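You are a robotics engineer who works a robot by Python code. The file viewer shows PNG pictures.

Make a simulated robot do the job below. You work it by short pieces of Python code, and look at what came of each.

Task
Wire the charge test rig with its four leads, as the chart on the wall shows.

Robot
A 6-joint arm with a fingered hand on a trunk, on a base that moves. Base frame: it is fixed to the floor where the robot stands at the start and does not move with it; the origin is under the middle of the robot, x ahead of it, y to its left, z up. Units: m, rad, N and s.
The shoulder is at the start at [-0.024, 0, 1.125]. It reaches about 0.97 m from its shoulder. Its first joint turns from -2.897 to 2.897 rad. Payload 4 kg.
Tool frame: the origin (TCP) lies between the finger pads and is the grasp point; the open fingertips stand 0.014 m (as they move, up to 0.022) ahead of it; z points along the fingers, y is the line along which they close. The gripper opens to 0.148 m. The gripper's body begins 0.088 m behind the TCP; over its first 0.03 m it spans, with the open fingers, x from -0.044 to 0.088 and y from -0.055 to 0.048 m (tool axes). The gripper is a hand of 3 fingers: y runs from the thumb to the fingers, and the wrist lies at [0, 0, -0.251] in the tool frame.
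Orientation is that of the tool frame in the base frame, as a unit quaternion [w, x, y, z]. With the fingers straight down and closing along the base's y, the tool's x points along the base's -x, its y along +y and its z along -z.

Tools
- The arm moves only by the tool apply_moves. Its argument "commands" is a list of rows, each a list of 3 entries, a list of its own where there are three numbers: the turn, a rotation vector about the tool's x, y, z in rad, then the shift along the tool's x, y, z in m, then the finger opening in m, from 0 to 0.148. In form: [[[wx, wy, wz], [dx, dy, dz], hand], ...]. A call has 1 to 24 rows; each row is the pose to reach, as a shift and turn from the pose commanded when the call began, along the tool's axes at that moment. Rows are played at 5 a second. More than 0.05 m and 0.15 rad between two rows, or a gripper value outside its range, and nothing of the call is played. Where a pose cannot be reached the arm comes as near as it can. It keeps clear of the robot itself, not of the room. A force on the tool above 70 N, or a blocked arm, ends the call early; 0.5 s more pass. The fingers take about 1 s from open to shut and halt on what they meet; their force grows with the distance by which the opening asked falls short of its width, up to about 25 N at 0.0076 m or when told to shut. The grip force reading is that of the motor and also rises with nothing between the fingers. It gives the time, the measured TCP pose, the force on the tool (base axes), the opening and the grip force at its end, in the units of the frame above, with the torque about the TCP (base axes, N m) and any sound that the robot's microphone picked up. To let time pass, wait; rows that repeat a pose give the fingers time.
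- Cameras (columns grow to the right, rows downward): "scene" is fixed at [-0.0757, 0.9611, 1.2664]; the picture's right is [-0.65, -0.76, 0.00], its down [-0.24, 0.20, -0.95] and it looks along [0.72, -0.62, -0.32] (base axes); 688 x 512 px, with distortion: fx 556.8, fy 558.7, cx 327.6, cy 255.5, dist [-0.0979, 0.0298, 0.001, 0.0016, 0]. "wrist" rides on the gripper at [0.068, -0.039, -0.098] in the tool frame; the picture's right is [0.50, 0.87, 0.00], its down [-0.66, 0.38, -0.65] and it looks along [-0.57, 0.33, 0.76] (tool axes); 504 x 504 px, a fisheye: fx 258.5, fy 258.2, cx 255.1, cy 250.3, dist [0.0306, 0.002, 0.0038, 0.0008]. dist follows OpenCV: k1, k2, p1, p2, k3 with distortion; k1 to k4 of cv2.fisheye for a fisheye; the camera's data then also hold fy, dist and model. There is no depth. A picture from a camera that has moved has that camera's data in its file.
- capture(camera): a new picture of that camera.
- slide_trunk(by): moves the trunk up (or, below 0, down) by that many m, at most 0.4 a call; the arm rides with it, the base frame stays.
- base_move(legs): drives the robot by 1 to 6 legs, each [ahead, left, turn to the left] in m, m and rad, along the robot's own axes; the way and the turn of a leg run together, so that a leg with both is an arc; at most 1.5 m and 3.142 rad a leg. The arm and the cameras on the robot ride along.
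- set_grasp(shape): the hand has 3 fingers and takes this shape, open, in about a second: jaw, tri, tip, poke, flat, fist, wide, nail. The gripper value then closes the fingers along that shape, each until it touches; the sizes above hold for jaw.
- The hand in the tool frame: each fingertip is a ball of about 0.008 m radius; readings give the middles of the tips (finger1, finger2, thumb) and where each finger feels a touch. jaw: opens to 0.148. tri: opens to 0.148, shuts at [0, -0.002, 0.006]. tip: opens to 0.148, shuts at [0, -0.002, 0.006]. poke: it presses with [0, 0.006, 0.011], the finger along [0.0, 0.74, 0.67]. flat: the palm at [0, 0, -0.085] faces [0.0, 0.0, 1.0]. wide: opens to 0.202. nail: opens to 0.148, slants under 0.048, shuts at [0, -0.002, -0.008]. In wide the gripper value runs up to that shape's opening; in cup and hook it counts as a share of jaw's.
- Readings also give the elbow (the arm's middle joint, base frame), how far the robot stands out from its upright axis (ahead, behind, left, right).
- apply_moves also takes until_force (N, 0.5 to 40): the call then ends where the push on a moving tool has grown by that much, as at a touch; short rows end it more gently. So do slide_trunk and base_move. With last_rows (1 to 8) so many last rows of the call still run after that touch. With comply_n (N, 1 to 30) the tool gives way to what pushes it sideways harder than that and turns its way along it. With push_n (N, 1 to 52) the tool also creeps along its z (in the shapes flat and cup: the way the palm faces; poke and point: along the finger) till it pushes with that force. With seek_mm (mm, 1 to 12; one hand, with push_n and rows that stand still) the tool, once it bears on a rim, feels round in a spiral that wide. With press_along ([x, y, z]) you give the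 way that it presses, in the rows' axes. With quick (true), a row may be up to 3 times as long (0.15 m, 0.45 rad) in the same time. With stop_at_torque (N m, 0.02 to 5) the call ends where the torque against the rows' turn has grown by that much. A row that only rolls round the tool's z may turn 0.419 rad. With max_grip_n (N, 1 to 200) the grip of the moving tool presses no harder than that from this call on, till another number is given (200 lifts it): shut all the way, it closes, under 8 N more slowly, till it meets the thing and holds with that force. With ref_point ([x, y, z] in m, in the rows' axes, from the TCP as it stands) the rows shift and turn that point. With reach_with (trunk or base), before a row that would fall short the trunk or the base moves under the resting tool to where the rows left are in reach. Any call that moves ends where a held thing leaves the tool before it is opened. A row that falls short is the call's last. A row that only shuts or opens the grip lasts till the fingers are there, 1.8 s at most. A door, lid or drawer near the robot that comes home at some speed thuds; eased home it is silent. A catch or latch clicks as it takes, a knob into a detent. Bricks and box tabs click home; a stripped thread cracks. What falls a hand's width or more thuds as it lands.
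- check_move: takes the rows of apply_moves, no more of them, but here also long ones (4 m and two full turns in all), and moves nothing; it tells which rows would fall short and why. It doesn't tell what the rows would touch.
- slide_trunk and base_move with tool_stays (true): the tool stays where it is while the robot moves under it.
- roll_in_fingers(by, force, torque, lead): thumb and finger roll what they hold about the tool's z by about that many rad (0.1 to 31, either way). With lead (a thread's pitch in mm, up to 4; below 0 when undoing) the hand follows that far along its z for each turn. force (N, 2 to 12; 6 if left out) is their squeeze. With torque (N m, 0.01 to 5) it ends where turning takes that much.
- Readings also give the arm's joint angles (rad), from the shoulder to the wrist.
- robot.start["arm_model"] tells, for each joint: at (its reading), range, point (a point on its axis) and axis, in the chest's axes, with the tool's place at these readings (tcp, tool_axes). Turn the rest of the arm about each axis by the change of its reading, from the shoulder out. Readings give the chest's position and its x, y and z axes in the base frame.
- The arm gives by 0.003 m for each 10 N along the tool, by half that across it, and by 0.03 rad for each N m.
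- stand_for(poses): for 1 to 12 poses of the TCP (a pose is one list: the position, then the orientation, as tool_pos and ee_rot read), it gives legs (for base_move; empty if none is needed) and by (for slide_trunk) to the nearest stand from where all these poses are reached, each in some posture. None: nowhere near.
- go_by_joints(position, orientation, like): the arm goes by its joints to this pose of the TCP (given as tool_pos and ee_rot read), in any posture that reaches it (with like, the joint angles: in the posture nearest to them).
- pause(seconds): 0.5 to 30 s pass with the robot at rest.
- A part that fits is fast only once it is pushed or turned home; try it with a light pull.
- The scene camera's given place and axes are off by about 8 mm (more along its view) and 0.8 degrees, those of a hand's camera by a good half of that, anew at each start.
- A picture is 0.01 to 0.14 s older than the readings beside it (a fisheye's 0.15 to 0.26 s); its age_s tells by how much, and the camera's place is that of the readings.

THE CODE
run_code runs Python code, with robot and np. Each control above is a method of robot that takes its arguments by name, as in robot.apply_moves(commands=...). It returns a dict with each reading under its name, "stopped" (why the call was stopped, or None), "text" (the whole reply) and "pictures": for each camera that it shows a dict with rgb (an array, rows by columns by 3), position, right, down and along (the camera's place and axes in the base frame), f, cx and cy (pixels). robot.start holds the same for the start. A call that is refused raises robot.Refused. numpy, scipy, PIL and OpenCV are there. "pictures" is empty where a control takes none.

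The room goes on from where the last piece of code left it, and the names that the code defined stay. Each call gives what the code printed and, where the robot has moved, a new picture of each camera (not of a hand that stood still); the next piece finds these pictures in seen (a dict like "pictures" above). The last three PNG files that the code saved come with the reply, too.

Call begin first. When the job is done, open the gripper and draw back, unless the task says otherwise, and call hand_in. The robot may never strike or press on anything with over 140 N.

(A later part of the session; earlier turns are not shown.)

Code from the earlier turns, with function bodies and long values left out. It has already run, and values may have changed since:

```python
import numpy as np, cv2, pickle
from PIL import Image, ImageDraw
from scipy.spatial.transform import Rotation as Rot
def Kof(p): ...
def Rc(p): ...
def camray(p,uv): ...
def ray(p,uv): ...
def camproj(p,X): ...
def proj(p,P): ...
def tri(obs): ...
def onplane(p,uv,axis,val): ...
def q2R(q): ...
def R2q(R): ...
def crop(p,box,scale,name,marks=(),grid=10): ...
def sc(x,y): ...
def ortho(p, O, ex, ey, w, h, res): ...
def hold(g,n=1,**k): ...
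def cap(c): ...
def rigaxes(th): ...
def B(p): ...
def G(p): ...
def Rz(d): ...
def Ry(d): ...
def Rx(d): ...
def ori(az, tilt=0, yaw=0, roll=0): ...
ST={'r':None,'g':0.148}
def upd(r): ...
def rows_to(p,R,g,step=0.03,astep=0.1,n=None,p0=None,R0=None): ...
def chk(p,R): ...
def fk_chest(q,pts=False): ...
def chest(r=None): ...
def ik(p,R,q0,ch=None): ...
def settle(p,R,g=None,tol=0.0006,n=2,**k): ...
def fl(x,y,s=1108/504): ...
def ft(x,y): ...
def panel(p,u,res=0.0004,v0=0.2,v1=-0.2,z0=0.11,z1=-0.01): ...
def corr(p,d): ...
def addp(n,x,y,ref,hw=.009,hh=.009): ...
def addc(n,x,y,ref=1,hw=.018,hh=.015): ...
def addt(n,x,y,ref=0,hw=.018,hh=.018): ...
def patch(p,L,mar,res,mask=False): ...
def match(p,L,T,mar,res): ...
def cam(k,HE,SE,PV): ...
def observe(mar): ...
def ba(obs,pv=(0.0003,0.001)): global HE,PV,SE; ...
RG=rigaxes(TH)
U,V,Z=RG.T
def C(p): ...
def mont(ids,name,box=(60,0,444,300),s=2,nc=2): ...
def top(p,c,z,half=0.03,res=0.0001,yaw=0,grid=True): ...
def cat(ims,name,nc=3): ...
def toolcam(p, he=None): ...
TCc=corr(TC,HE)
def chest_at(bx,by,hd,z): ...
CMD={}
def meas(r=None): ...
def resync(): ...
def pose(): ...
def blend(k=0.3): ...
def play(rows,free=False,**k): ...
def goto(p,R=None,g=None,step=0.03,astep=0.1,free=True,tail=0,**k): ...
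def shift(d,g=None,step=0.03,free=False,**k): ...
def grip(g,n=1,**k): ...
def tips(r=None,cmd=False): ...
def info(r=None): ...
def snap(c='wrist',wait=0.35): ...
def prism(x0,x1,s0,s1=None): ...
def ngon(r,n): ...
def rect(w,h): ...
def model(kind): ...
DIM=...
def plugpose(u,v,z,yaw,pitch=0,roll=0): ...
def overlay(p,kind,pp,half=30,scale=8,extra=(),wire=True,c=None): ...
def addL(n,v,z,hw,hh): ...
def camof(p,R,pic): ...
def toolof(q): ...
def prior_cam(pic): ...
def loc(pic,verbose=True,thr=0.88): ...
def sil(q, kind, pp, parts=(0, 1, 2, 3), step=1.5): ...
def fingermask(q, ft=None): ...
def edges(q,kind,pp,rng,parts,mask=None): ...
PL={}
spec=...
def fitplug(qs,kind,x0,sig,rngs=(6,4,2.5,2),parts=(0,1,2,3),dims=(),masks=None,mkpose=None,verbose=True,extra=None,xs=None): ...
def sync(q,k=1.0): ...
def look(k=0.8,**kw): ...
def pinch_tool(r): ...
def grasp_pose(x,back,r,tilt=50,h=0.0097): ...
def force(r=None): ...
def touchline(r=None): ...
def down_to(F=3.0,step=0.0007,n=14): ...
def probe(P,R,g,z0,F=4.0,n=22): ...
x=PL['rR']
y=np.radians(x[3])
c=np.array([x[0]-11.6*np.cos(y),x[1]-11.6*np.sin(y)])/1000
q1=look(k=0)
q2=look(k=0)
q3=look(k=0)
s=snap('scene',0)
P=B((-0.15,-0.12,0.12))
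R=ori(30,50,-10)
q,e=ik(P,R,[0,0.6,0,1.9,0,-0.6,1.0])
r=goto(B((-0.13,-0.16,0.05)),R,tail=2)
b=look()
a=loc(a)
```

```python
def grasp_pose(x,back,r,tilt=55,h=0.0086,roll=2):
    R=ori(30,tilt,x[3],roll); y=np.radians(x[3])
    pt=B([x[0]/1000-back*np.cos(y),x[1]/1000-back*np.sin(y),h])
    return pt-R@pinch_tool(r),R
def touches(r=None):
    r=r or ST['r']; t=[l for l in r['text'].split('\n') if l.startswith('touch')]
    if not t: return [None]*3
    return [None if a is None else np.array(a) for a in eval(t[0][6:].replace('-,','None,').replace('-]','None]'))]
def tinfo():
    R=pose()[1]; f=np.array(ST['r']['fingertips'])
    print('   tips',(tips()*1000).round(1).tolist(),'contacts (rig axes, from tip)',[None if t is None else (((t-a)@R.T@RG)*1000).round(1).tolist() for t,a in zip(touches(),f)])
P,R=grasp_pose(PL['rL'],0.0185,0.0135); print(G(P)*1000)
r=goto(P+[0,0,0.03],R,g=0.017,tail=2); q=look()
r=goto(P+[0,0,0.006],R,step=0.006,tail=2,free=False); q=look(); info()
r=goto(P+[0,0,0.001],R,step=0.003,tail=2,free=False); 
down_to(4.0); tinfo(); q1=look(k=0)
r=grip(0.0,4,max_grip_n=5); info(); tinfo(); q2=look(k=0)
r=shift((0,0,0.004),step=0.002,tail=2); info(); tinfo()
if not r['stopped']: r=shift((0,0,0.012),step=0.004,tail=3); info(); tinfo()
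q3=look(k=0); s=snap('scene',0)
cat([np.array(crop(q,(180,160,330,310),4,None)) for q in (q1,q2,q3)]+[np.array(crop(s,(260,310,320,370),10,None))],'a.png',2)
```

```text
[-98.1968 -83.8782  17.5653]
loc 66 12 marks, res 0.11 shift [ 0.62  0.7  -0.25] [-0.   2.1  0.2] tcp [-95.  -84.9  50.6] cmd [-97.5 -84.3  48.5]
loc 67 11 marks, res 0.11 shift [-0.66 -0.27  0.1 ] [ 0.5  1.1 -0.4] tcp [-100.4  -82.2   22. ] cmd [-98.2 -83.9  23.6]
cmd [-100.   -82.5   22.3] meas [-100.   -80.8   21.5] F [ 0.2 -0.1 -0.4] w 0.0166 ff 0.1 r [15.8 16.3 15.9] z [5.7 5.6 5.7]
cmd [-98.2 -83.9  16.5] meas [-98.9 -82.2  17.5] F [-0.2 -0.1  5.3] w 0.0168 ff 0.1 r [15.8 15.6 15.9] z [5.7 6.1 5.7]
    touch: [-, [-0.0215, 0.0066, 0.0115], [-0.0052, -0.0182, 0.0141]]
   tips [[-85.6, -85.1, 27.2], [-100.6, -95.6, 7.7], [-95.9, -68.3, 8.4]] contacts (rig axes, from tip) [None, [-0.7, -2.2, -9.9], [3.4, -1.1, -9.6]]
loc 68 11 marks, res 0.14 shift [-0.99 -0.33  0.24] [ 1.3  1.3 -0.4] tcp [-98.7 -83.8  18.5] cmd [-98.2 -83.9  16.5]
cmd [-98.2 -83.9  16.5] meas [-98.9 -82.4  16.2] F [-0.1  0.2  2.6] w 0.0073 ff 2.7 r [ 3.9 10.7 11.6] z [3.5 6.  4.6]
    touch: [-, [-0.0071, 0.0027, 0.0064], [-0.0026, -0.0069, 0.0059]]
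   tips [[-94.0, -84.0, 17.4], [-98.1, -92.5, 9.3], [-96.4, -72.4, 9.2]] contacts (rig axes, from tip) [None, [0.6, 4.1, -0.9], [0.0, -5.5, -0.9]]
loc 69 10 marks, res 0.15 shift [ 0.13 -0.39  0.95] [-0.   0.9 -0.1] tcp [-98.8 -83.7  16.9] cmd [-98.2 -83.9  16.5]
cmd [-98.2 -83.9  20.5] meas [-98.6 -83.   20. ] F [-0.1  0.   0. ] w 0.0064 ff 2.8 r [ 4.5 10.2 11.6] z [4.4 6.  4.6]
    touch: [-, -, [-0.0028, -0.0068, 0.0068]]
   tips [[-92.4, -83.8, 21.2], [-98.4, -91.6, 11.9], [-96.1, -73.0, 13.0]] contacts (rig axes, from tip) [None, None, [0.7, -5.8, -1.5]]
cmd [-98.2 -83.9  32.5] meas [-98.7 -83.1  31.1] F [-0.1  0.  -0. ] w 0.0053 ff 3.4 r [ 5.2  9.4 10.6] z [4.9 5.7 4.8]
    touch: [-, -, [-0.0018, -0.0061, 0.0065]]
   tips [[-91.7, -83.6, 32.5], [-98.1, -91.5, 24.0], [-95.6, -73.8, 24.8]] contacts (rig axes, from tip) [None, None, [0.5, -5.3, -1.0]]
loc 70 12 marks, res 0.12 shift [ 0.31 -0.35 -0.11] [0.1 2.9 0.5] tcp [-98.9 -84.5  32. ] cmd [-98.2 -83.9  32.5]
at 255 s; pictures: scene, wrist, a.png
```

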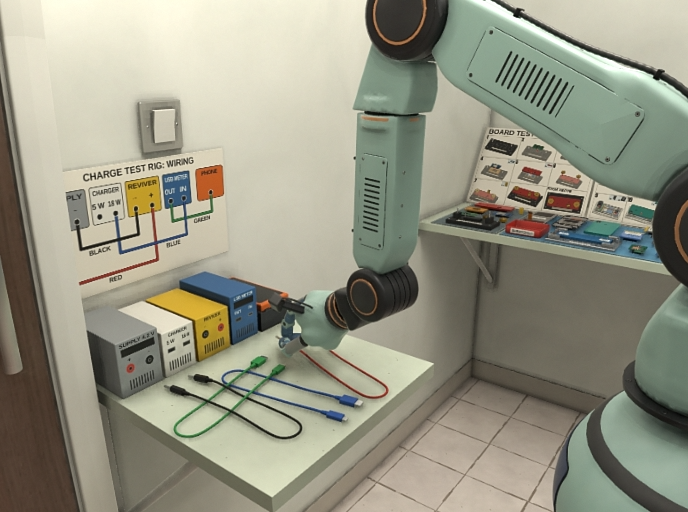

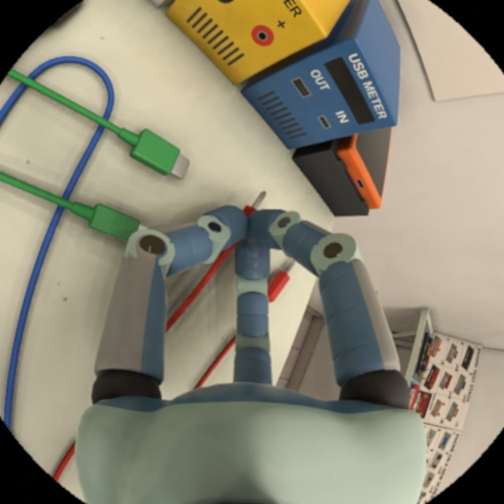

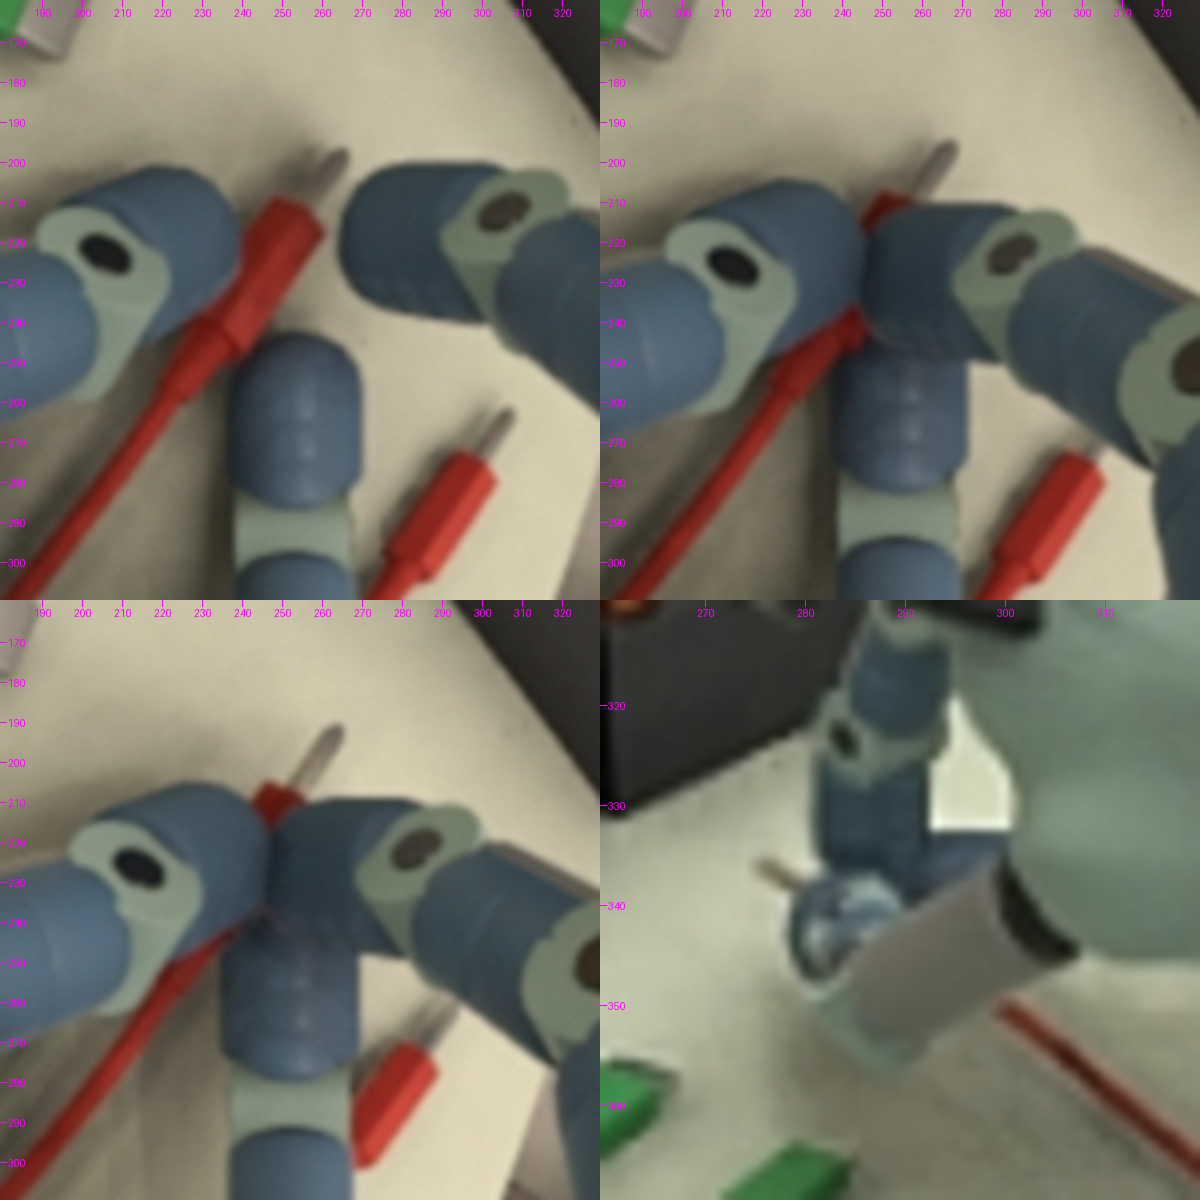

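```python
r=shift((0,0,-0.012),step=0.004,tail=1); info()
r=grip(0.018,3); r=shift((-0.01,0,0.03),step=0.01,tail=2,free=True); a=look()
def refit(n,qs,kind=None,rngs=(6,4,2.5,2),x0=None):
    kind=kind or spec[n][0]; x0=PL[n] if x0 is None else x0
    PL[n]=fitplug(qs,kind,[x0[0],x0[1],{'B':4.9,'A':4.2,'C':3.6}[kind],x0[3],0,0],[10,10,.3,20,.3,.3],rngs=rngs)
    return [overlay(q,kind,plugpose(*PL[n]),half=40,scale=5) for q in qs]
ims=refit('rL',[a])
P,R=grasp_pose(PL['rL'],0.018,0.0135); print(G(P)*1000)
r=goto(P+[0,0,0.006],R,g=0.017,step=0.01,tail=2,free=False); q=look(k=0.5); info()
r=goto(P+[0,0,0.001],R,step=0.003,tail=2,free=False); 
down_to(3.0); tinfo()
r=grip(0.013,3,max_grip_n=200); info(); tinfo(); down_to(5); tinfo(); q1=look(k=0)
r=grip(0.0095,3); info(); tinfo(); down_to(5); tinfo(); q2=look(k=0)
r=shift((0,0,0.005),step=0.002,tail=2); info(); tinfo()
if not r['stopped']: 
    r=shift((0,0,0.01),step=0.004,tail=3); info(); tinfo()
    r=upd(robot.pause(seconds=5)); info(); tinfo()
q3=look(k=0); s=snap('scene',0)
cat([np.array(crop(q,(180,160,330,310),4,None)) for q in (q1,q2,q3)]+[cv2.resize(ims[0],(600,600))],'a.png',2)
```

```text
cmd [-98.2 -83.9  20.5] meas [-97.9 -83.8  20.3] F [ 0.  -0.4  0.4] w 0.0053 ff 2.7 r [ 5.2  9.4 10.6] z [4.9 5.7 4.8]
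    touch: [-, -, [-0.0014, -0.0058, 0.0073]]
loc 72 12 marks, res 0.09 shift [ 0.19 -0.36  0.12] [0.5 1.1 0.4] tcp [-109.6  -85.    50.9] cmd [-108.6  -83.9   50.4]
fit [-77.22 -86.76   4.9   -6.82  -0.    -0.  ] n [37] med res px 0.18
[-96.1673 -84.8144  17.5653]
loc 73 11 marks, res 0.12 shift [-0.26 -1.33  0.46] [ 1.5  0.9 -3.9] tcp [-94.4 -85.6  22.5] cmd [-96.2 -84.8  23.6]
cmd [-95.3 -85.2  23. ] meas [-93.8 -83.6  22.4] F [ 0.5 -0.  -0.7] w 0.0163 ff 0.1 r [16.1 16.3 16.1] z [6.5 5.9 5.3]
cmd [-96.2 -84.8  16.5] meas [-95.8 -82.2  19.4] F [0.1 0.3 3.4] w 0.017 ff 0.2 r [16.1 16.3 16.1] z [6.5 5.9 5.3]
    touch: [-, [-0.0213, 0.0061, 0.0111], [-0.0052, -0.0177, 0.0149]]
   tips [[-81.4, -84.3, 28.9], [-97.3, -95.9, 8.8], [-94.3, -68.0, 10.3]] contacts (rig axes, from tip) [None, [-0.0, -1.5, -8.9], [4.6, -1.5, -10.0]]
cmd [-96.2 -84.8  16.5] meas [-95.5 -83.4  17.6] F [0.  0.1 1. ] w 0.0143 ff 2.6 r [ 8.9 11.1 13.4] z [3.5 3.4 4.8]
    touch: [-, [-0.0092, 0.0005, 0.0066], [-0.0053, -0.0075, 0.0062]]
   tips [[-87.5, -83.8, 22.9], [-96.7, -93.1, 11.2], [-94.5, -72.0, 9.1]] contacts (rig axes, from tip) [None, [1.7, 4.9, -3.9], [-0.2, -7.3, -1.8]]
cmd [-96.2 -84.8  13.7] meas [-95.7 -81.8  16.8] F [0.4 0.1 5.4] w 0.0127 ff 0.5 r [12.5 13.2 11.6] z [5.3 5.3 4.4]
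    touch: [-, [-0.0106, 0.001, 0.0081], [-0.006, -0.0124, 0.0113]]
   tips [[-84.3, -82.8, 24.0], [-95.1, -94.4, 10.0], [-94.3, -71.8, 9.7]] contacts (rig axes, from tip) [None, [0.4, 6.6, -5.2], [2.4, -2.2, -8.4]]
loc 74 11 marks, res 0.14 shift [-0.38 -0.36 -0.27] [ 1.2  1.6 -0. ] tcp [-96.4 -83.5  16.8] cmd [-96.2 -84.8  13.7]
cmd [-96.2 -84.8  13.7] meas [-96.4 -82.   15.5] F [-0.1  0.8  4.2] w 0.0096 ff 2.3 r [ 7.  10.1 11.3] z [3.  5.2 5.6]
    touch: [-, [-0.0068, 0.0023, 0.006], [-0.0033, -0.0079, 0.0079]]
   tips [[-90.0, -82.9, 19.6], [-94.9, -91.8, 9.9], [-94.2, -72.4, 7.6]] contacts (rig axes, from tip) [None, [0.1, 4.4, -1.9], [1.0, -4.4, -2.1]]
cmd [-96.2 -84.8  13. ] meas [-96.1 -82.1  15.2] F [-0.6  1.2  5.7] w 0.01 ff 5.2 r [ 7.  10.1 11.1] z [4.2 5.2 4.4]
    touch: [-, [-0.0068, 0.0022, 0.0061], [-0.0038, -0.0074, 0.0079]]
   tips [[-88.8, -83.6, 18.6], [-94.7, -91.8, 9.6], [-94.7, -72.5, 8.2]] contacts (rig axes, from tip) [None, [0.1, 4.5, -2.0], [1.6, -5.1, -3.1]]
loc 75 11 marks, res 0.15 shift [ 0.24 -0.25  0.46] [1.3 1.  0.7] tcp [-96.4 -83.5  15.8] cmd [-96.2 -84.8  13. ]
cmd [-96.2 -84.8  18. ] meas [-95.5 -82.8  19. ] F [-0.2 -0.3 -0.2] w 0.0101 ff 2.9 r [ 8.5  9.8 11. ] z [4.4 4.4 5.3]
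    touch: [-, [-0.0077, 0.0014, 0.0104], [-0.0054, -0.0064, 0.0069]]
   tips [[-87.1, -83.6, 23.4], [-95.3, -91.6, 12.7], [-92.9, -73.1, 12.1]] contacts (rig axes, from tip) [None, [4.4, 3.5, -4.7], [-1.1, -6.7, -3.4]]
STOPPED stopped in row 6: the held thing left the tool; the commanded pose is now the measured one
cmd [-96.  -83.1  28.1] meas [-96.  -83.1  28.1] F [-0.2  0.2 -0. ] w 0.01 ff 0.0 r [12.3 13.3 12.5] z [5.8 6.  6.1]
    stopped in row 6: the held thing left the tool; the commanded pose is now the measured one
   tips [[-84.3, -84.4, 34.9], [-96.4, -94.2, 18.6], [-93.5, -72.4, 19.6]] contacts (rig axes, from tip) [None, None, None]
cmd [-96.  -83.1  28.1] meas [-96.1 -83.2  28. ] F [-0.   0.1 -0.1] w 0.0101 ff 0.0 r [12.3 13.3 12.5] z [5.8 6.  6.1]
   tips [[-84.3, -84.5, 34.8], [-96.5, -94.3, 18.5], [-93.5, -72.5, 19.5]] contacts (rig axes, from tip) [None, None, None]
loc 76 12 marks, res 0.10 shift [ 0.04 -0.27  0.2 ] [0.1 2.  1.2] tcp [-96.3 -84.2  28.3] cmd [-96.  -83.1  28.1]
at 280 s; pictures: scene, wrist, a.png
```

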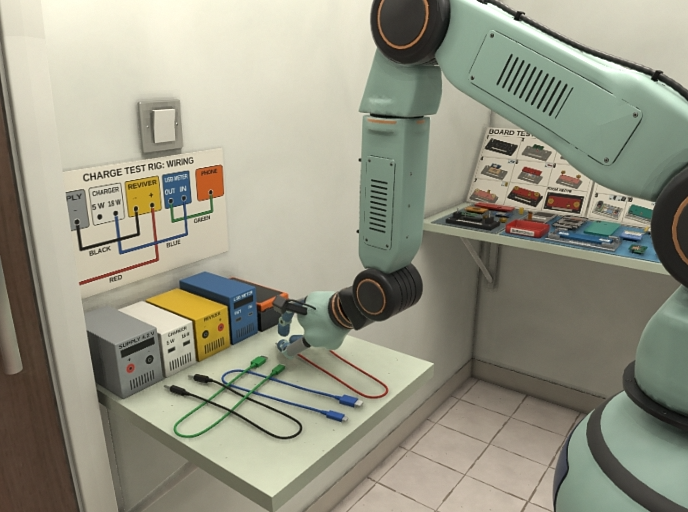

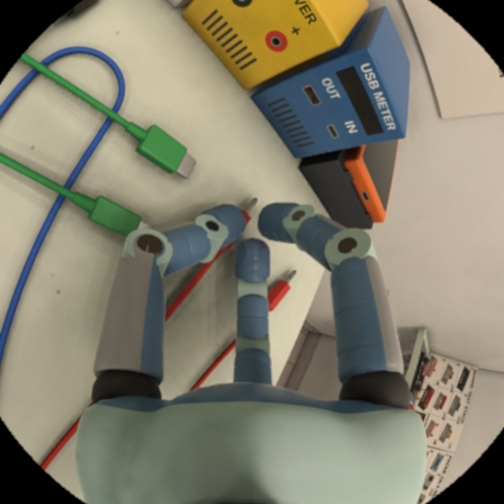

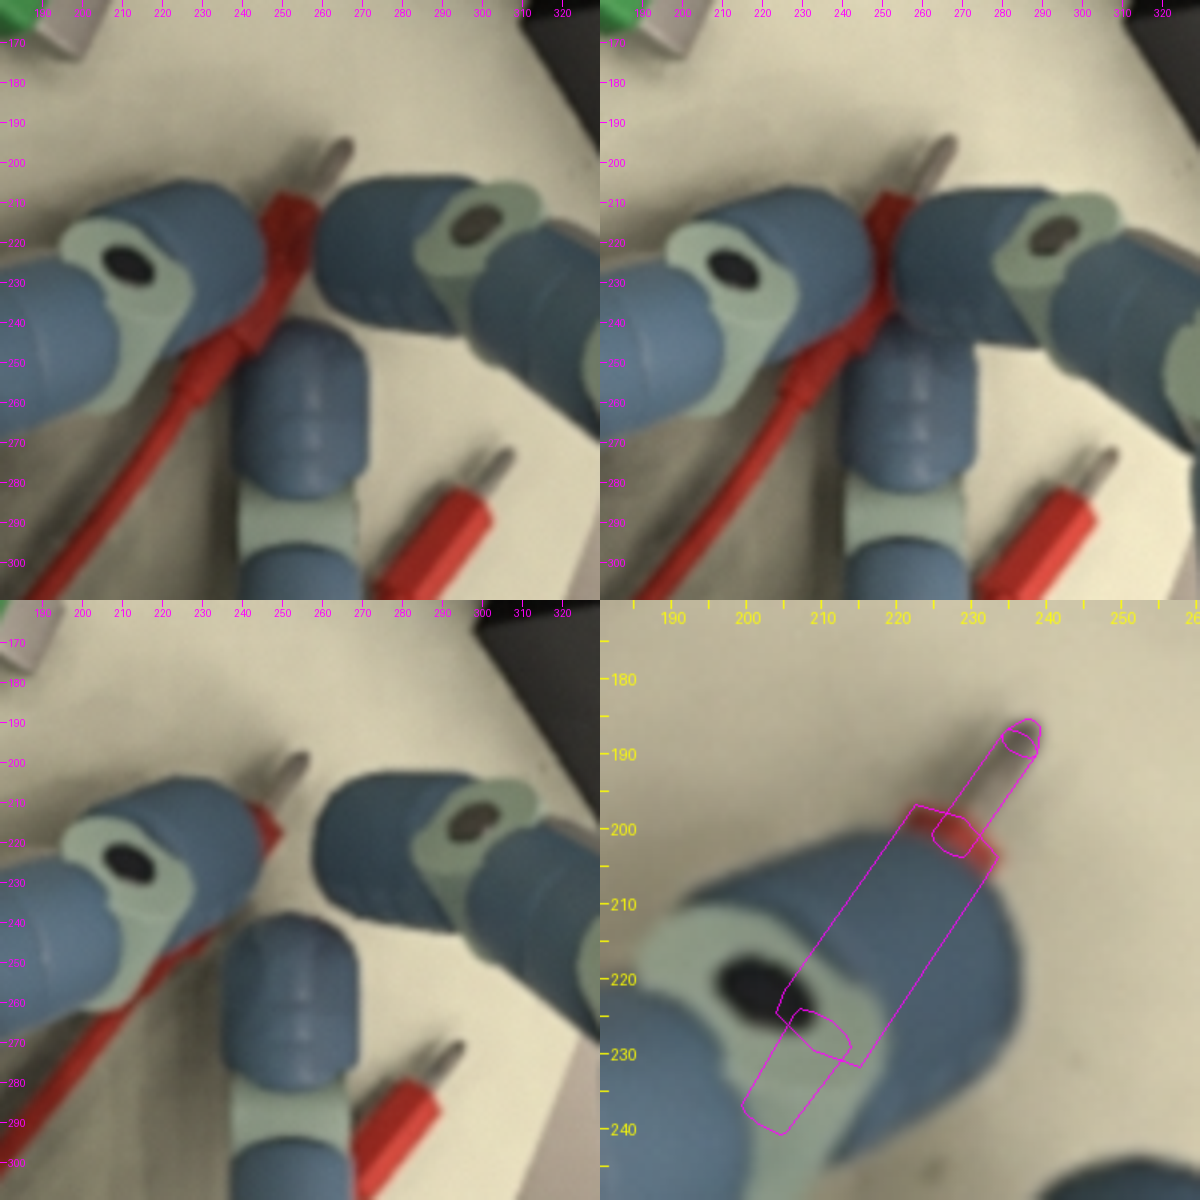

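```python
r=grip(0.024,2); r=shift((-0.005,0,0.05),step=0.01,free=True)
P,R=grasp_pose(PL['gA'],0.018,0.017); print(G(P)*1000)
print(chk(P+[0,0,0.06],R))
r=goto(P+[0,0,0.06],R,tail=2); print(r['joint angles']); a=look()
r=goto(P+[0,0,0.03]-RG@Rz(PL['gA'][3])@[0.02,0.02,0],R,tail=2); b=look()
ims=refit('gA',[a,b]); cat(ims,'a.png',2)
```

```text
[-83.828  -15.3808  18.9979]
every row is in reach
fingertips at the last pose, as now bent (base frame): [[0.635, 0.506, 0.911], [0.614, 0.516, 0.887], [0.646, 0.528, 0.888]]
[-0.354, 1.035, 0.0, 1.356, 2.07, -1.216, 0.382]
loc 78 0 marks, res 0.00 shift [0. 0. 0.] [0. 0. 0.] tcp [-84.9 -19.1  78.4] cmd [-83.9 -16.2  78.6]
loc 79 10 marks, res 0.28 shift [-0.23  0.1   0.29] [-0.3 -0.  -2.9] tcp [-107.5    1.6   49.1] cmd [-106.6    1.6   49. ]
fit [-79.98 -32.3    4.18 -77.53  -0.02  -0.01] n [0, 69] med res px 0.25
at 286 s; pictures: scene, wrist, a.png
```

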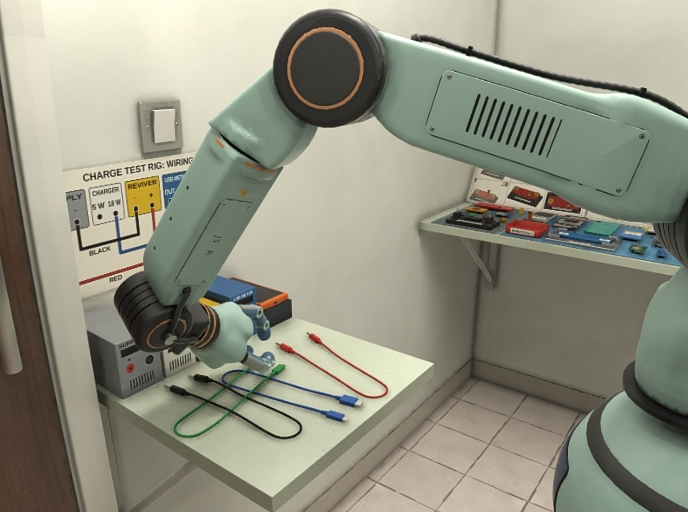

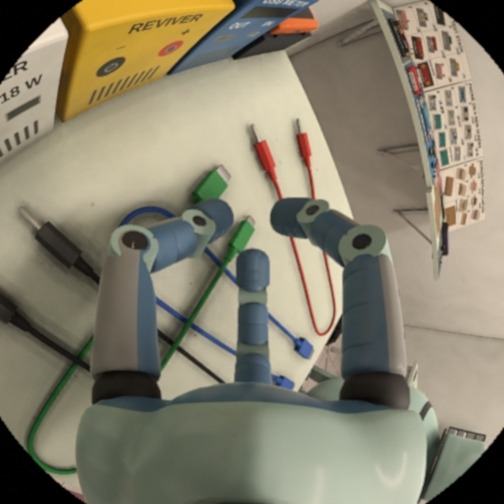

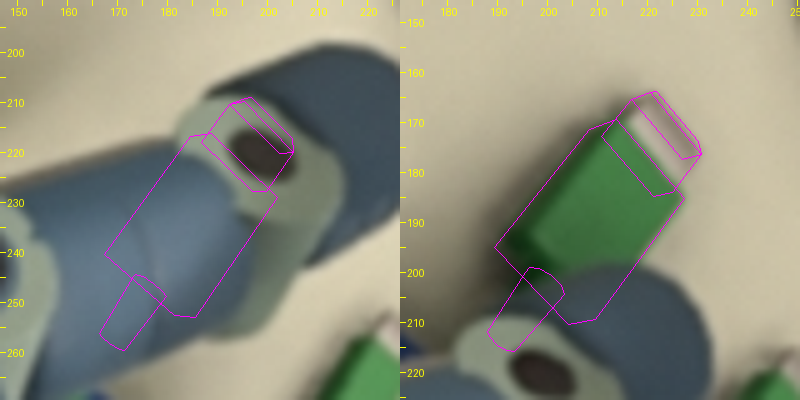

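```python
PL['gA']=np.array([-80.5,-33.0,4.2,-81.5,0,0])
P,R=grasp_pose(PL['gA'],0.017,0.017,tilt=50); print(G(P)*1000)
r=goto(P+[0,0,0.02],R,g=0.025,step=0.01,tail=2,free=False); q=look(k=0.5)
r=goto(P+[0,0,0.006],R,step=0.005,tail=2,free=False); q=look(k=0.5); info()
r=goto(P+[0,0,0.002],R,step=0.003,tail=2,free=False); 
down_to(4.0); tinfo(); q1=look(k=0)
r=grip(0.0,4,max_grip_n=5); info(); tinfo(); q2=look(k=0)
r=shift((0,0,0.004),step=0.002,tail=2); info(); tinfo()
if not r['stopped']: 
    r=shift((0,0,0.008),step=0.004,tail=3); info(); tinfo()
    r=upd(robot.pause(seconds=5)); info(); tinfo()
q3=look(k=0); s=snap('scene',0)
cat([np.array(crop(q,(180,160,330,310),4,None)) for q in (q1,q2,q3)]+[np.array(crop(s,(220,325,280,385),10,None))],'a.png',2)
```

```text
[-83.2424 -17.0981  18.9618]
loc 80 0 marks, res 0.00 shift [0. 0. 0.] [0. 0. 0.] tcp [-81.1 -16.8  40. ] cmd [-83.2 -17.1  39. ]
loc 81 0 marks, res 0.00 shift [0. 0. 0.] [0. 0. 0.] tcp [-82.8 -17.1  22.8] cmd [-83.2 -17.1  25. ]
cmd [-83.  -17.1  23.9] meas [-82.3 -16.3  22.6] F [ 0.2 -0.1  0.3] w 0.0258 ff 0.1 r [20.8 20.4 20.9] z [6.  6.1 6.1]
cmd [-83.2 -17.1  19.6] meas [-83.9 -14.9  20.6] F [0.8 0.7 4.9] w 0.0245 ff 0.0 r [20.8 19.7 19.4] z [6.  5.9 6. ]
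    touch: [-, [-0.025, 0.0085, 0.0111], [-0.005, -0.0226, 0.0151]]
   tips [[-81.3, -32.7, 32.6], [-100.4, -15.3, 8.3], [-67.4, -10.5, 9.7]] contacts (rig axes, from tip) [None, [-2.8, 0.2, -8.9], [1.3, -3.2, -10.1]]
loc 82 1 marks, res 0.00 shift [0. 0. 0.] [0. 0. 0.] tcp [-84.3 -16.   20.6] cmd [-83.2 -17.1  19.6]
cmd [-83.2 -17.1  19.6] meas [-82.3 -16.4  19.1] F [0.2 0.4 2.6] w 0.0121 ff 5.2 r [ 5.7 16.4 16.5] z [4.9 5.7 5.2]
    touch: [-, [-0.0116, 0.0027, 0.0056], [-0.0041, -0.0129, 0.0098]]
   tips [[-81.5, -23.8, 20.3], [-96.5, -18.1, 9.3], [-68.5, -12.5, 9.4]] contacts (rig axes, from tip) [None, [6.3, 1.9, -0.7], [-4.2, -3.5, -3.9]]
loc 83 0 marks, res 0.00 shift [0. 0. 0.] [0. 0. 0.] tcp [-83.  -17.3  19.5] cmd [-83.2 -17.1  19.6]
cmd [-83.2 -17.1  23.6] meas [-81.8 -15.5  22.5] F [ 0.1 -0.  -0.3] w 0.0116 ff 3.7 r [ 3.4 15.5 16.5] z [4.4 5.8 5.2]
    touch: [-, [-0.0116, 0.0041, 0.0064], [-0.0029, -0.011, 0.0071]]
   tips [[-81.3, -21.0, 22.3], [-95.5, -17.9, 13.5], [-68.0, -11.6, 12.8]] contacts (rig axes, from tip) [None, [4.8, 1.4, -1.6], [-5.4, -2.9, -0.7]]
cmd [-83.2 -17.1  31.6] meas [-83.7 -15.3  31.7] F [-0.1  0.2 -0.4] w 0.0119 ff 3.0 r [ 3.4 15.5 16.5] z [4.4 5.8 5.2]
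    touch: [-, [-0.0114, 0.003, 0.0059], [-0.0037, -0.011, 0.0075]]
   tips [[-83.2, -20.9, 31.5], [-97.4, -17.7, 22.7], [-69.9, -11.4, 22.0]] contacts (rig axes, from tip) [None, [5.7, 2.2, -1.5], [-5.8, -2.8, -1.5]]
cmd [-83.2 -17.1  31.6] meas [-83.7 -15.3  31.7] F [ 0.   0.  -0.1] w 0.0119 ff 2.8 r [ 3.4 15.5 16.5] z [4.4 5.8 5.2]
    touch: [-, [-0.0108, 0.003, 0.0052], [-0.0038, -0.0107, 0.0072]]
   tips [[-83.2, -20.9, 31.5], [-97.4, -17.7, 22.7], [-69.9, -11.4, 22.0]] contacts (rig axes, from tip) [None, [6.0, 2.4, -0.6], [-6.2, -2.7, -1.3]]
loc 84 0 marks, res 0.00 shift [0. 0. 0.] [0. 0. 0.] tcp [-84.2 -15.9  31.8] cmd [-83.2 -17.1  31.6]
at 301 s; pictures: scene, wrist, a.png
```

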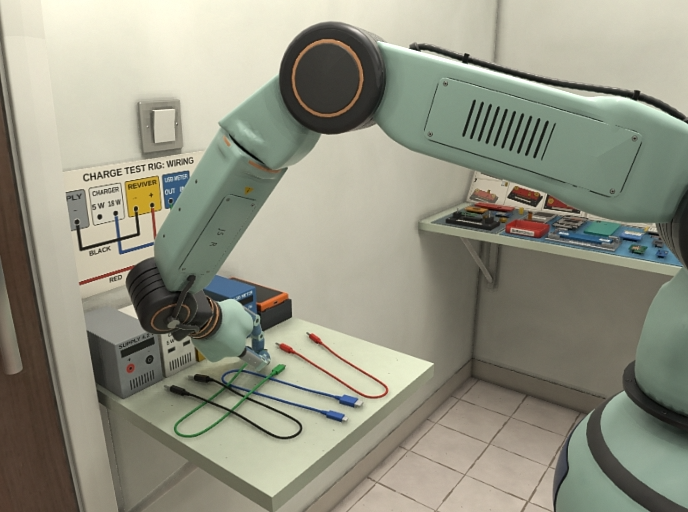

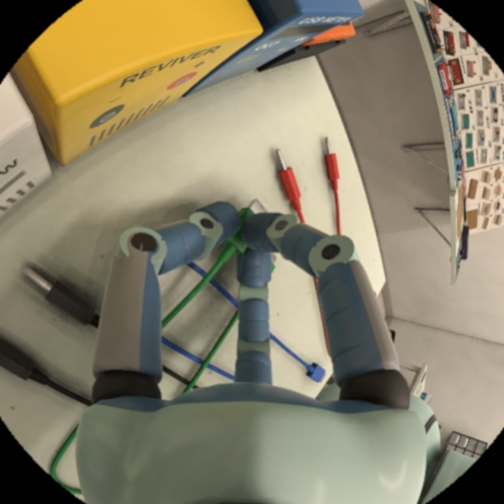

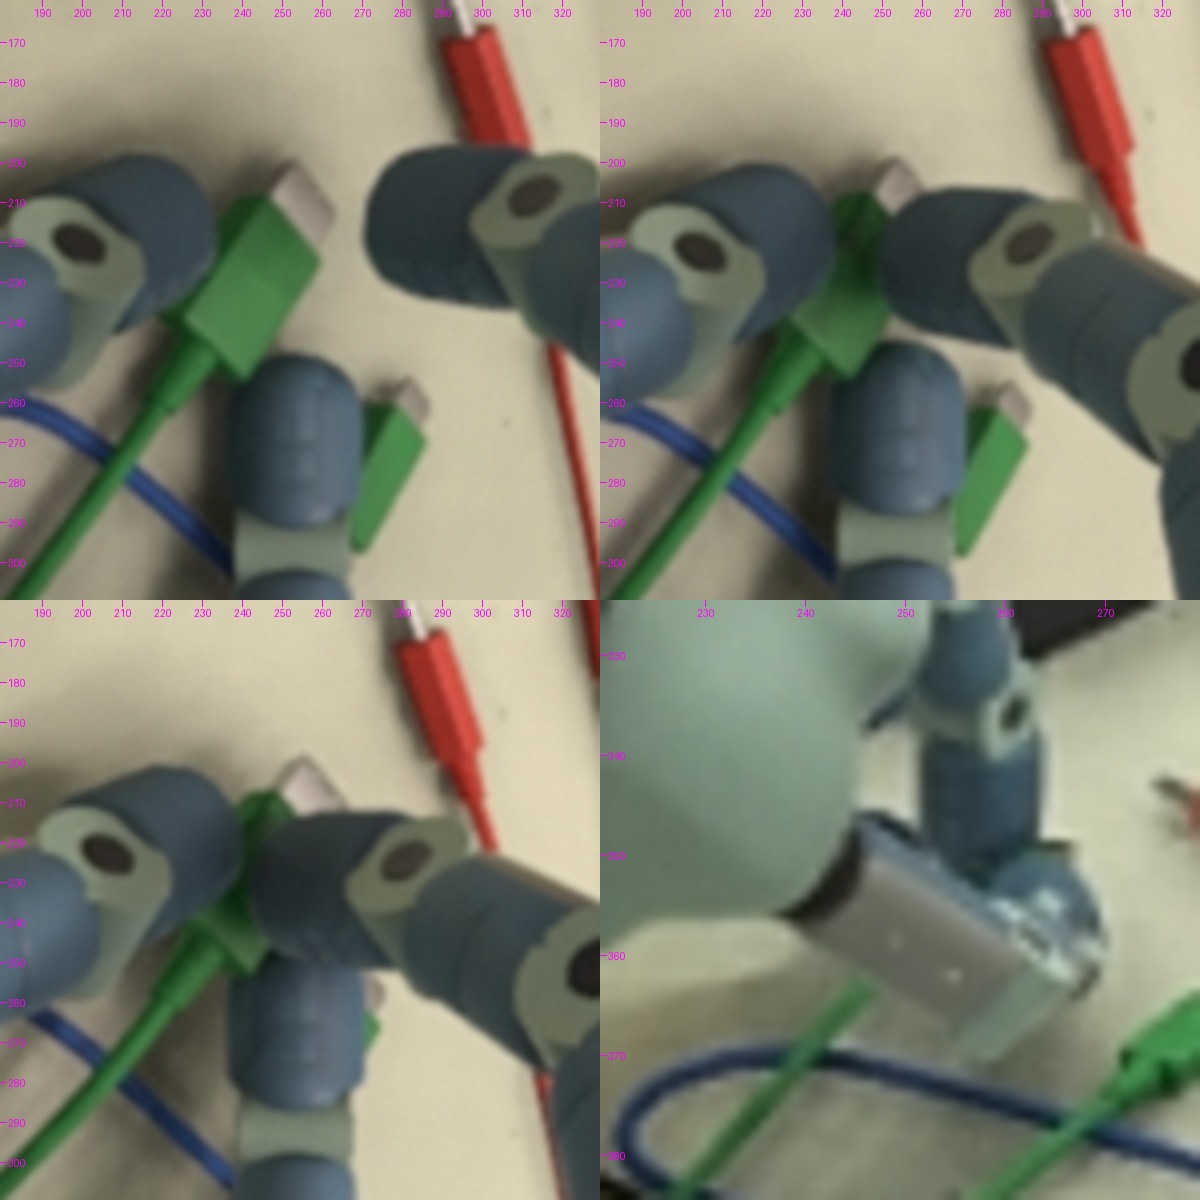

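```python
qs=[q3]
r=shift((0,0,-0.006),step=0.003,tail=1)
for f in (9,14):
    r=grip(0.0,5,max_grip_n=f); info(); tinfo()
    r=upd(robot.pause(seconds=3)); info(); tinfo(); qs.append(look(k=0,verbose=False))
    if r['stopped']: break
cat([np.array(crop(q,(200,180,300,280),5,None)) for q in qs],'a.png',3)
```

```text
cmd [-83.2 -17.1  25.6] meas [-83.6 -15.2  25.9] F [ 0.  -0.2 -0. ] w 0.0119 ff 3.9 r [ 1.5 15.5 16.5] z [2.4 5.8 5.2]
    touch: [-, [-0.0112, 0.0026, 0.0069], [-0.0028, -0.0108, 0.0079]]
   tips [[-83.1, -18.0, 25.5], [-97.3, -17.7, 16.9], [-69.7, -11.3, 16.2]] contacts (rig axes, from tip) [None, [6.3, 1.5, -2.1], [-5.4, -3.6, -1.1]]
cmd [-83.2 -17.1  25.6] meas [-83.5 -15.1  25.9] F [-0.  -0.  -0.1] w 0.0119 ff 4.1 r [ 1.5 15.5 16.5] z [2.4 5.8 5.2]
    touch: [-, [-0.0111, 0.0035, 0.0063], [-0.0024, -0.0099, 0.0069]]
   tips [[-83.1, -17.9, 25.5], [-97.2, -17.6, 16.9], [-69.7, -11.2, 16.2]] contacts (rig axes, from tip) [None, [5.5, 1.5, -1.4], [-6.1, -3.5, 0.1]]
cmd [-83.2 -17.1  25.6] meas [-83.5 -15.1  25.9] F [ 0.1 -0.1 -0.2] w 0.0118 ff 6.3 r [ 1.1 15.5 14.9] z [2.6 5.8 5.1]
    touch: [-, [-0.011, 0.0043, 0.0065], [-0.003, -0.0102, 0.0063]]
   tips [[-83.3, -16.4, 23.4], [-97.2, -17.6, 16.9], [-70.5, -12.4, 17.5]] contacts (rig axes, from tip) [None, [5.0, 0.9, -1.2], [-5.5, -1.5, -1.3]]
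cmd [-83.2 -17.1  25.6] meas [-83.5 -15.1  25.9] F [ 0.  -0.1 -0.2] w 0.0118 ff 6.2 r [ 1.1 15.5 14.9] z [2.6 5.8 5.1]
    touch: [-, [-0.0109, 0.0035, 0.0062], [-0.0035, -0.0104, 0.006]]
   tips [[-83.3, -16.4, 23.4], [-97.2, -17.6, 16.9], [-70.5, -12.4, 17.5]] contacts (rig axes, from tip) [None, [5.6, 1.5, -1.2], [-5.6, -0.9, -1.5]]
at 310 s; pictures: scene, wrist, a.png
```

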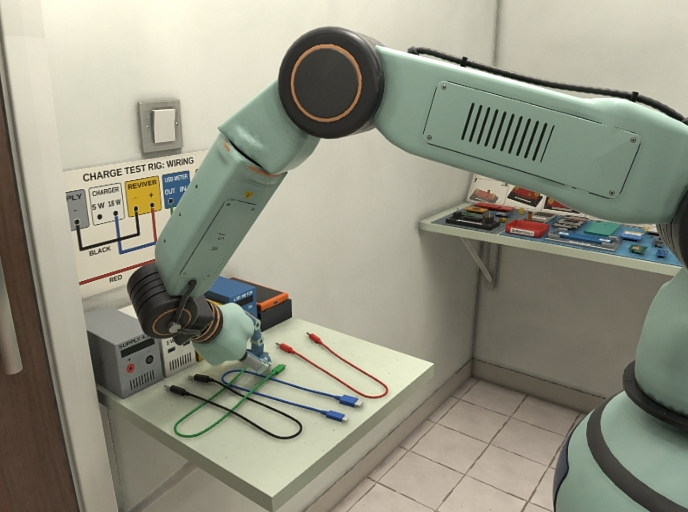

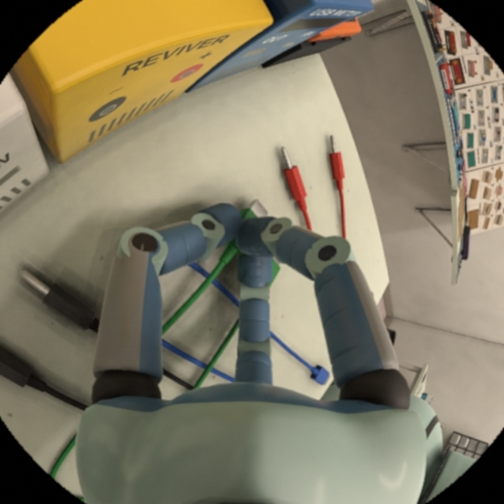

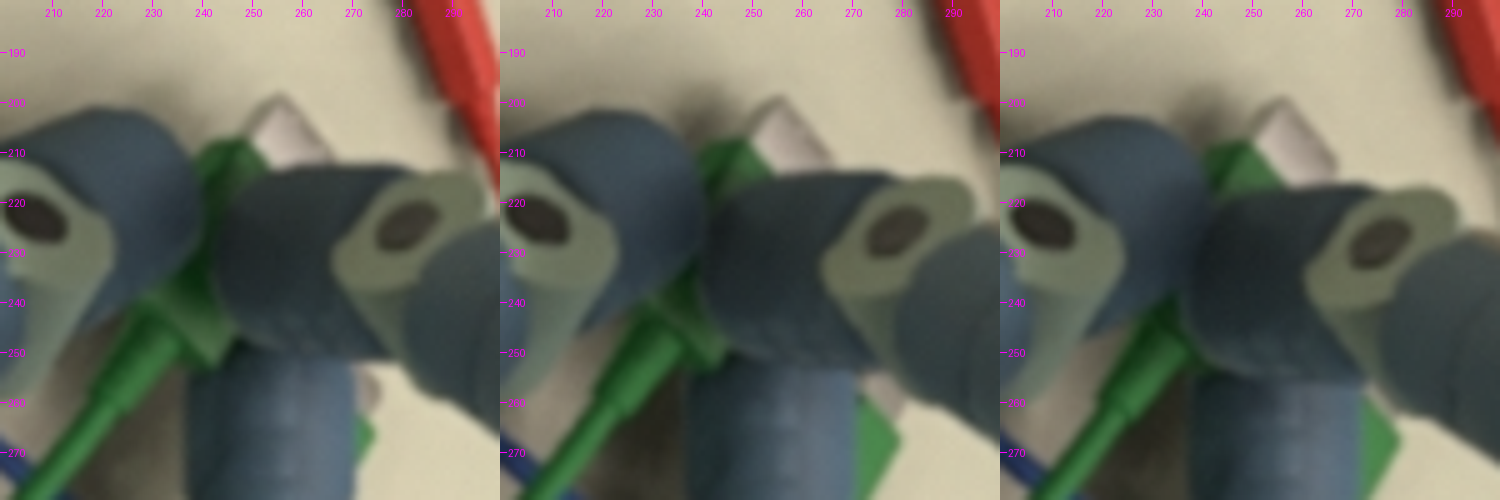

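```python
lib9=r'''
ER=np.array([[np.cos(np.pi/6),.5,0],[-np.cos(np.pi/6),.5,0],[0,-1,0]])
def fingermask(q,ft=None,grow=0):
    ft=np.array(q['r']['fingertips']) if ft is None else ft; m=np.zeros((504,504),np.uint8)
    for i in (0,2):
        t=ft[i]; e=ER[i]; rr=t@e; t=e*rr+[0,0,t[2]]
        k2=e*np.interp(rr,[-.002,.009,.015,.023,.082],[.014,.025,.028,.034,.079])+[0,0,np.interp(rr,[.009,.023,.082],[-.01,-.013,-.016])]
        k1=e*np.interp(rr,[-.002,.009,.023,.082],[.042,.05,.054,.067])+[0,0,np.interp(rr,[.009,.023,.082],[-.036,-.04,-.047])]
        for a,b,ra,rb in ((t,k2,.0085,.0098),(k2,k1,.0098,.011),(k1,e*.039+[0,0,-.087],.011,.011)):
            for s in np.linspace(0,1,10):
                x=a+s*(b-a); uv=proj(TCc,x); cv2.circle(m,(int(round(uv[0])),int(round(uv[1]))),int(np.ceil(grow+262*(ra+s*(rb-ra))/np.linalg.norm(x-TCc['position']))),255,-1)
    m[380:]=255
    return m
HG={}   # the held plug: kind, level frame L in the tool, parameters x
def level(tilt,roll): return ori(30,tilt,0,roll).T@RG
def inhand(x=None):
    x=HG['x'] if x is None else x; L=HG['L']
    return L@(np.array(x[:3])/1000), L@Rz(x[3])@Ry(-x[4])@Rx(x[5])
def heldpose(q,x=None):
    p,R=toolof(q); a,b=inhand(x); return p+R@a,R@b
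def fithand(qs,sig=(1.5,.4,.7,1.5,4,1.5),rngs=(4,3,2),half=36,scale=7,parts=(0,1,2,3),x0=None,masks=None):
    HG['x']=fitplug(qs,HG['kind'],HG['x0'] if x0 is None else x0,sig,rngs=rngs,parts=parts,mkpose=lambda x,q:heldpose(q,x),xs=HG.get('x'),masks=masks)
    return [overlay(q,HG['kind'],heldpose(q),half=half,scale=scale) for q in qs]
def tool_for(Pp,Rp):
    a,b=inhand(); R=Rp@b.T; return Pp-R@a,R
def ypr(R):
    y,p,r=Rot.from_matrix(RG.T@R).as_euler('ZYX',degrees=True); return np.array([y,-p,r])
def where(q):
    P,R=heldpose(q); T=DIM[HG['kind']]['T']/1000
    print('   plug shoulder',(G(P)*1000).round(2),'nose',(G(P+R[:,0]*T)*1000).round(2),'yaw/pitch/roll',ypr(R).round(1))
    return G(P+R[:,0]*T)
'''
open('lib.py','a').write(lib9); exec(lib9)
HG.clear(); HG.update(kind='A',L=level(50,2),x0=np.array([16.2,-0.2,-15.0,0,0,0]))
ims=fithand([qs[-1]])
r=shift((0,0,0.035),step=0.008,tail=1); info()
r=goto(B((-0.075,-0.045,0.062)),ori(30,50,0,2),step=0.01,astep=0.06,tail=2); info(); tinfo()
q=look(); ims+=fithand([q]); where(q); s=snap('scene',0)
cat(ims,'a.png',2)
```

```text
fit [ 17.79  -0.08 -14.82   1.6   -4.05  -0.22] n [55] med res px 0.32
STOPPED stopped in row 6: the held thing left the tool; the commanded pose is now the measured one
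cmd [-83.7 -15.   61.3] meas [-83.7 -15.   61.3] F [ 0.4 -0.3 -0.5] w 0.0002 ff 0.5 r [ 1.4 11.5 11.2] z [4.9 7.5 7.3]
    stopped in row 6: the held thing left the tool; the commanded pose is now the measured one
cmd [-74.7 -44.7  62. ] meas [-73.9 -43.9  61.9] F [ 0.3 -0.3 -0.2] w 0.0002 ff 14.3 r [2.9 9.3 8. ] z [4.8 6.6 5.8]
   tips [[-68.4, -44.3, 61.0], [-72.4, -51.1, 53.2], [-72.2, -36.9, 55.2]] contacts (rig axes, from tip) [None, None, None]
loc 88 16 marks, res 0.12 shift [-0.51 -0.7   0.25] [ 0.3  0.8 -0.7] tcp [-74.6 -45.4  62.4] cmd [-74.7 -44.7  62. ]
fit [ 15.49  -0.21 -15.01   0.66  -2.98   0.05] n [18] med res px 0.51
   plug shoulder [-59.19 -45.6   47.35] nose [-49.21 -45.48  46.78] yaw/pitch/roll [ 0.7 -3.2 -0. ]
at 318 s; pictures: scene, wrist, a.png
```

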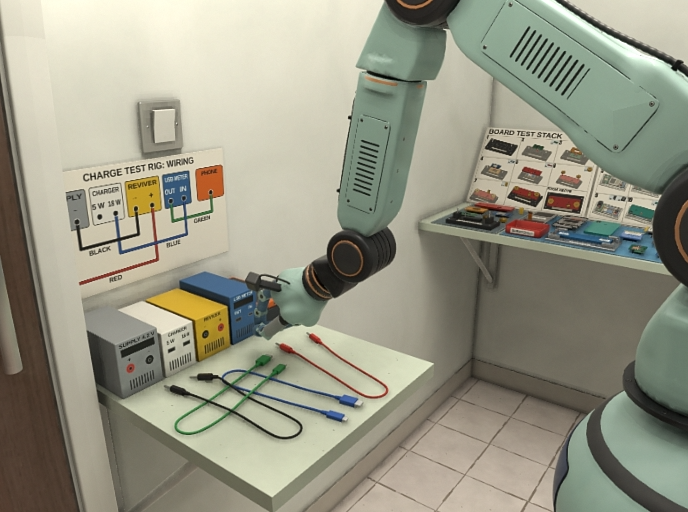

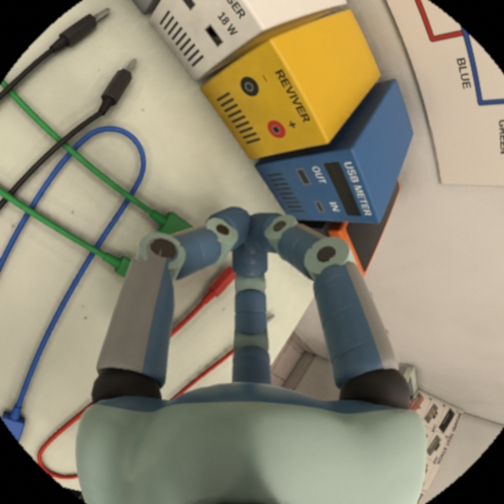

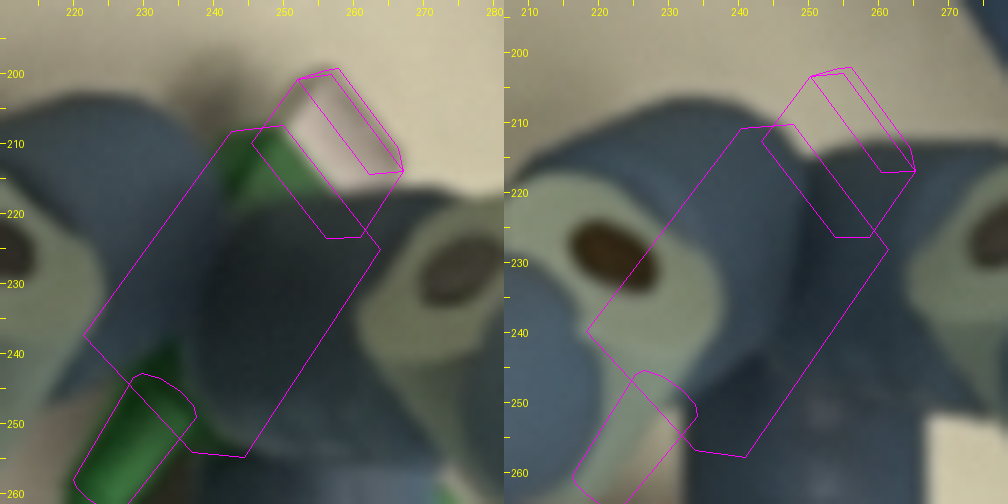

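```python
r=grip(0.016,3,max_grip_n=4); 
r=goto(B((-0.12,-0.05,0.09)),ori(30,50),tail=2); ov=look()
r=goto(B((-0.25,-0.165,0.06)),ori(30,50,0,6),tail=2); info()
r=goto(B((-0.25,-0.165,0.022)),step=0.01,tail=2); down_to(4,0.001); tinfo()
for i in range(5):
    r=shift((0.002,0,0),tail=3); print(force().round(2), (np.array(r['fingertips'])*1000).round(1).tolist(), [t is not None for t in touches()])
r=shift((0.012,0,0),step=0.001); print(force().round(2))
r=shift((0,0,0.02),step=0.005,free=True)
r=goto(B((-0.25,-0.165,0.024)),ori(30,50,0,-6),step=0.01,tail=2); down_to(4,0.001); tinfo()
for i in range(5):
    r=shift((0.002,0,0),tail=3); print(force().round(2), (np.array(r['fingertips'])*1000).round(1).tolist(), [t is not None for t in touches()])
r=shift((0,0,0.05),step=0.01,free=True)
Image.fromarray(ortho(ov,B((0.02,0.2,0.004)),-V,-U,0.4,0.34,0.0004)).save('a.png')
```

```text
loc 90 16 marks, res 0.08 shift [-0.72 -0.53  0.21] [ 0.5  0.8 -0.8] tcp [-121.1  -51.7   89.8] cmd [-120.2  -49.7   89.8]
cmd [-249.4 -164.2   60.3] meas [-248.  -162.4   61.1] F [-0.3 -0.  -0. ] w 0.0174 ff 0.1 r [16.8 16.  16.5] z [4.6 6.5 5.7]
cmd [-250.  -164.8   16.9] meas [-251.5 -164.4   18.5] F [1.2 0.3 7. ] w 0.0168 ff 0.0 r [16.8 14.5 16.5] z [4.6 4.6 5.7]
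    touch: [-, [-0.0185, 0.0073, 0.0113], -]
   tips [[-237.2, -165.4, 28.4], [-252.0, -176.5, 9.5], [-252.8, -149.5, 9.5]] contacts (rig axes, from tip) [None, [1.3, -1.6, -9.1], None]
[-1.21  0.26  9.28] [[14.5, 8.5, 4.6], [-13.1, 7.4, 4.2], [-0.7, -16.5, 5.7]] [False, True, False]
[-4.43  0.2  12.43] [[14.5, 8.5, 4.6], [-14.1, 7.3, 4.9], [-0.7, -16.5, 5.7]] [False, True, False]
[-4.77  1.15 12.5 ] [[14.5, 8.5, 4.6], [-13.0, 8.0, 6.6], [-0.7, -16.5, 5.7]] [False, True, False]
[-3.88  1.2  10.92] [[14.5, 8.5, 4.6], [-13.4, 8.0, 5.9], [-0.7, -16.5, 5.7]] [False, True, False]
[-4.19  1.4  10.98] [[14.5, 8.5, 4.6], [-13.4, 8.0, 5.9], [-0.7, -16.5, 5.7]] [False, True, False]
[-3.49 -0.1  10.1 ]
cmd [-250.4 -164.9   18.4] meas [-252.1 -164.    20.5] F [0.5 1.9 5.6] w 0.0163 ff 0.0 r [16.8 15.6 15.2] z [4.6 5.9 5.9]
    touch: [-, -, [-0.0051, -0.0161, 0.0149]]
   tips [[-237.8, -163.1, 30.4], [-252.4, -178.6, 12.4], [-252.4, -152.0, 9.5]] contacts (rig axes, from tip) [None, None, [3.8, -2.7, -9.2]]
[-1.52  0.92  6.5 ] [[14.5, 8.5, 4.6], [-13.4, 8.0, 5.9], [-1.1, -14.6, 5.9]] [False, False, True]
[-2.61 -0.29  6.35] [[14.5, 8.5, 4.6], [-13.4, 8.0, 5.9], [-0.3, -16.0, 6.2]] [False, False, True]
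[-2.21 -0.69  5.28] [[14.5, 8.5, 4.6], [-13.4, 8.0, 5.9], [-0.3, -16.0, 6.2]] [False, False, True]
[-3.13  0.43  6.9 ] [[14.5, 8.5, 4.6], [-13.4, 8.0, 5.9], [-0.3, -16.0, 6.2]] [False, False, True]
[-1.53  0.34  4.76] [[14.5, 8.5, 4.6], [-13.4, 8.0, 5.9], [0.4, -17.5, 5.5]] [False, False, True]
at 350 s; pictures: scene, wrist, a.png
```

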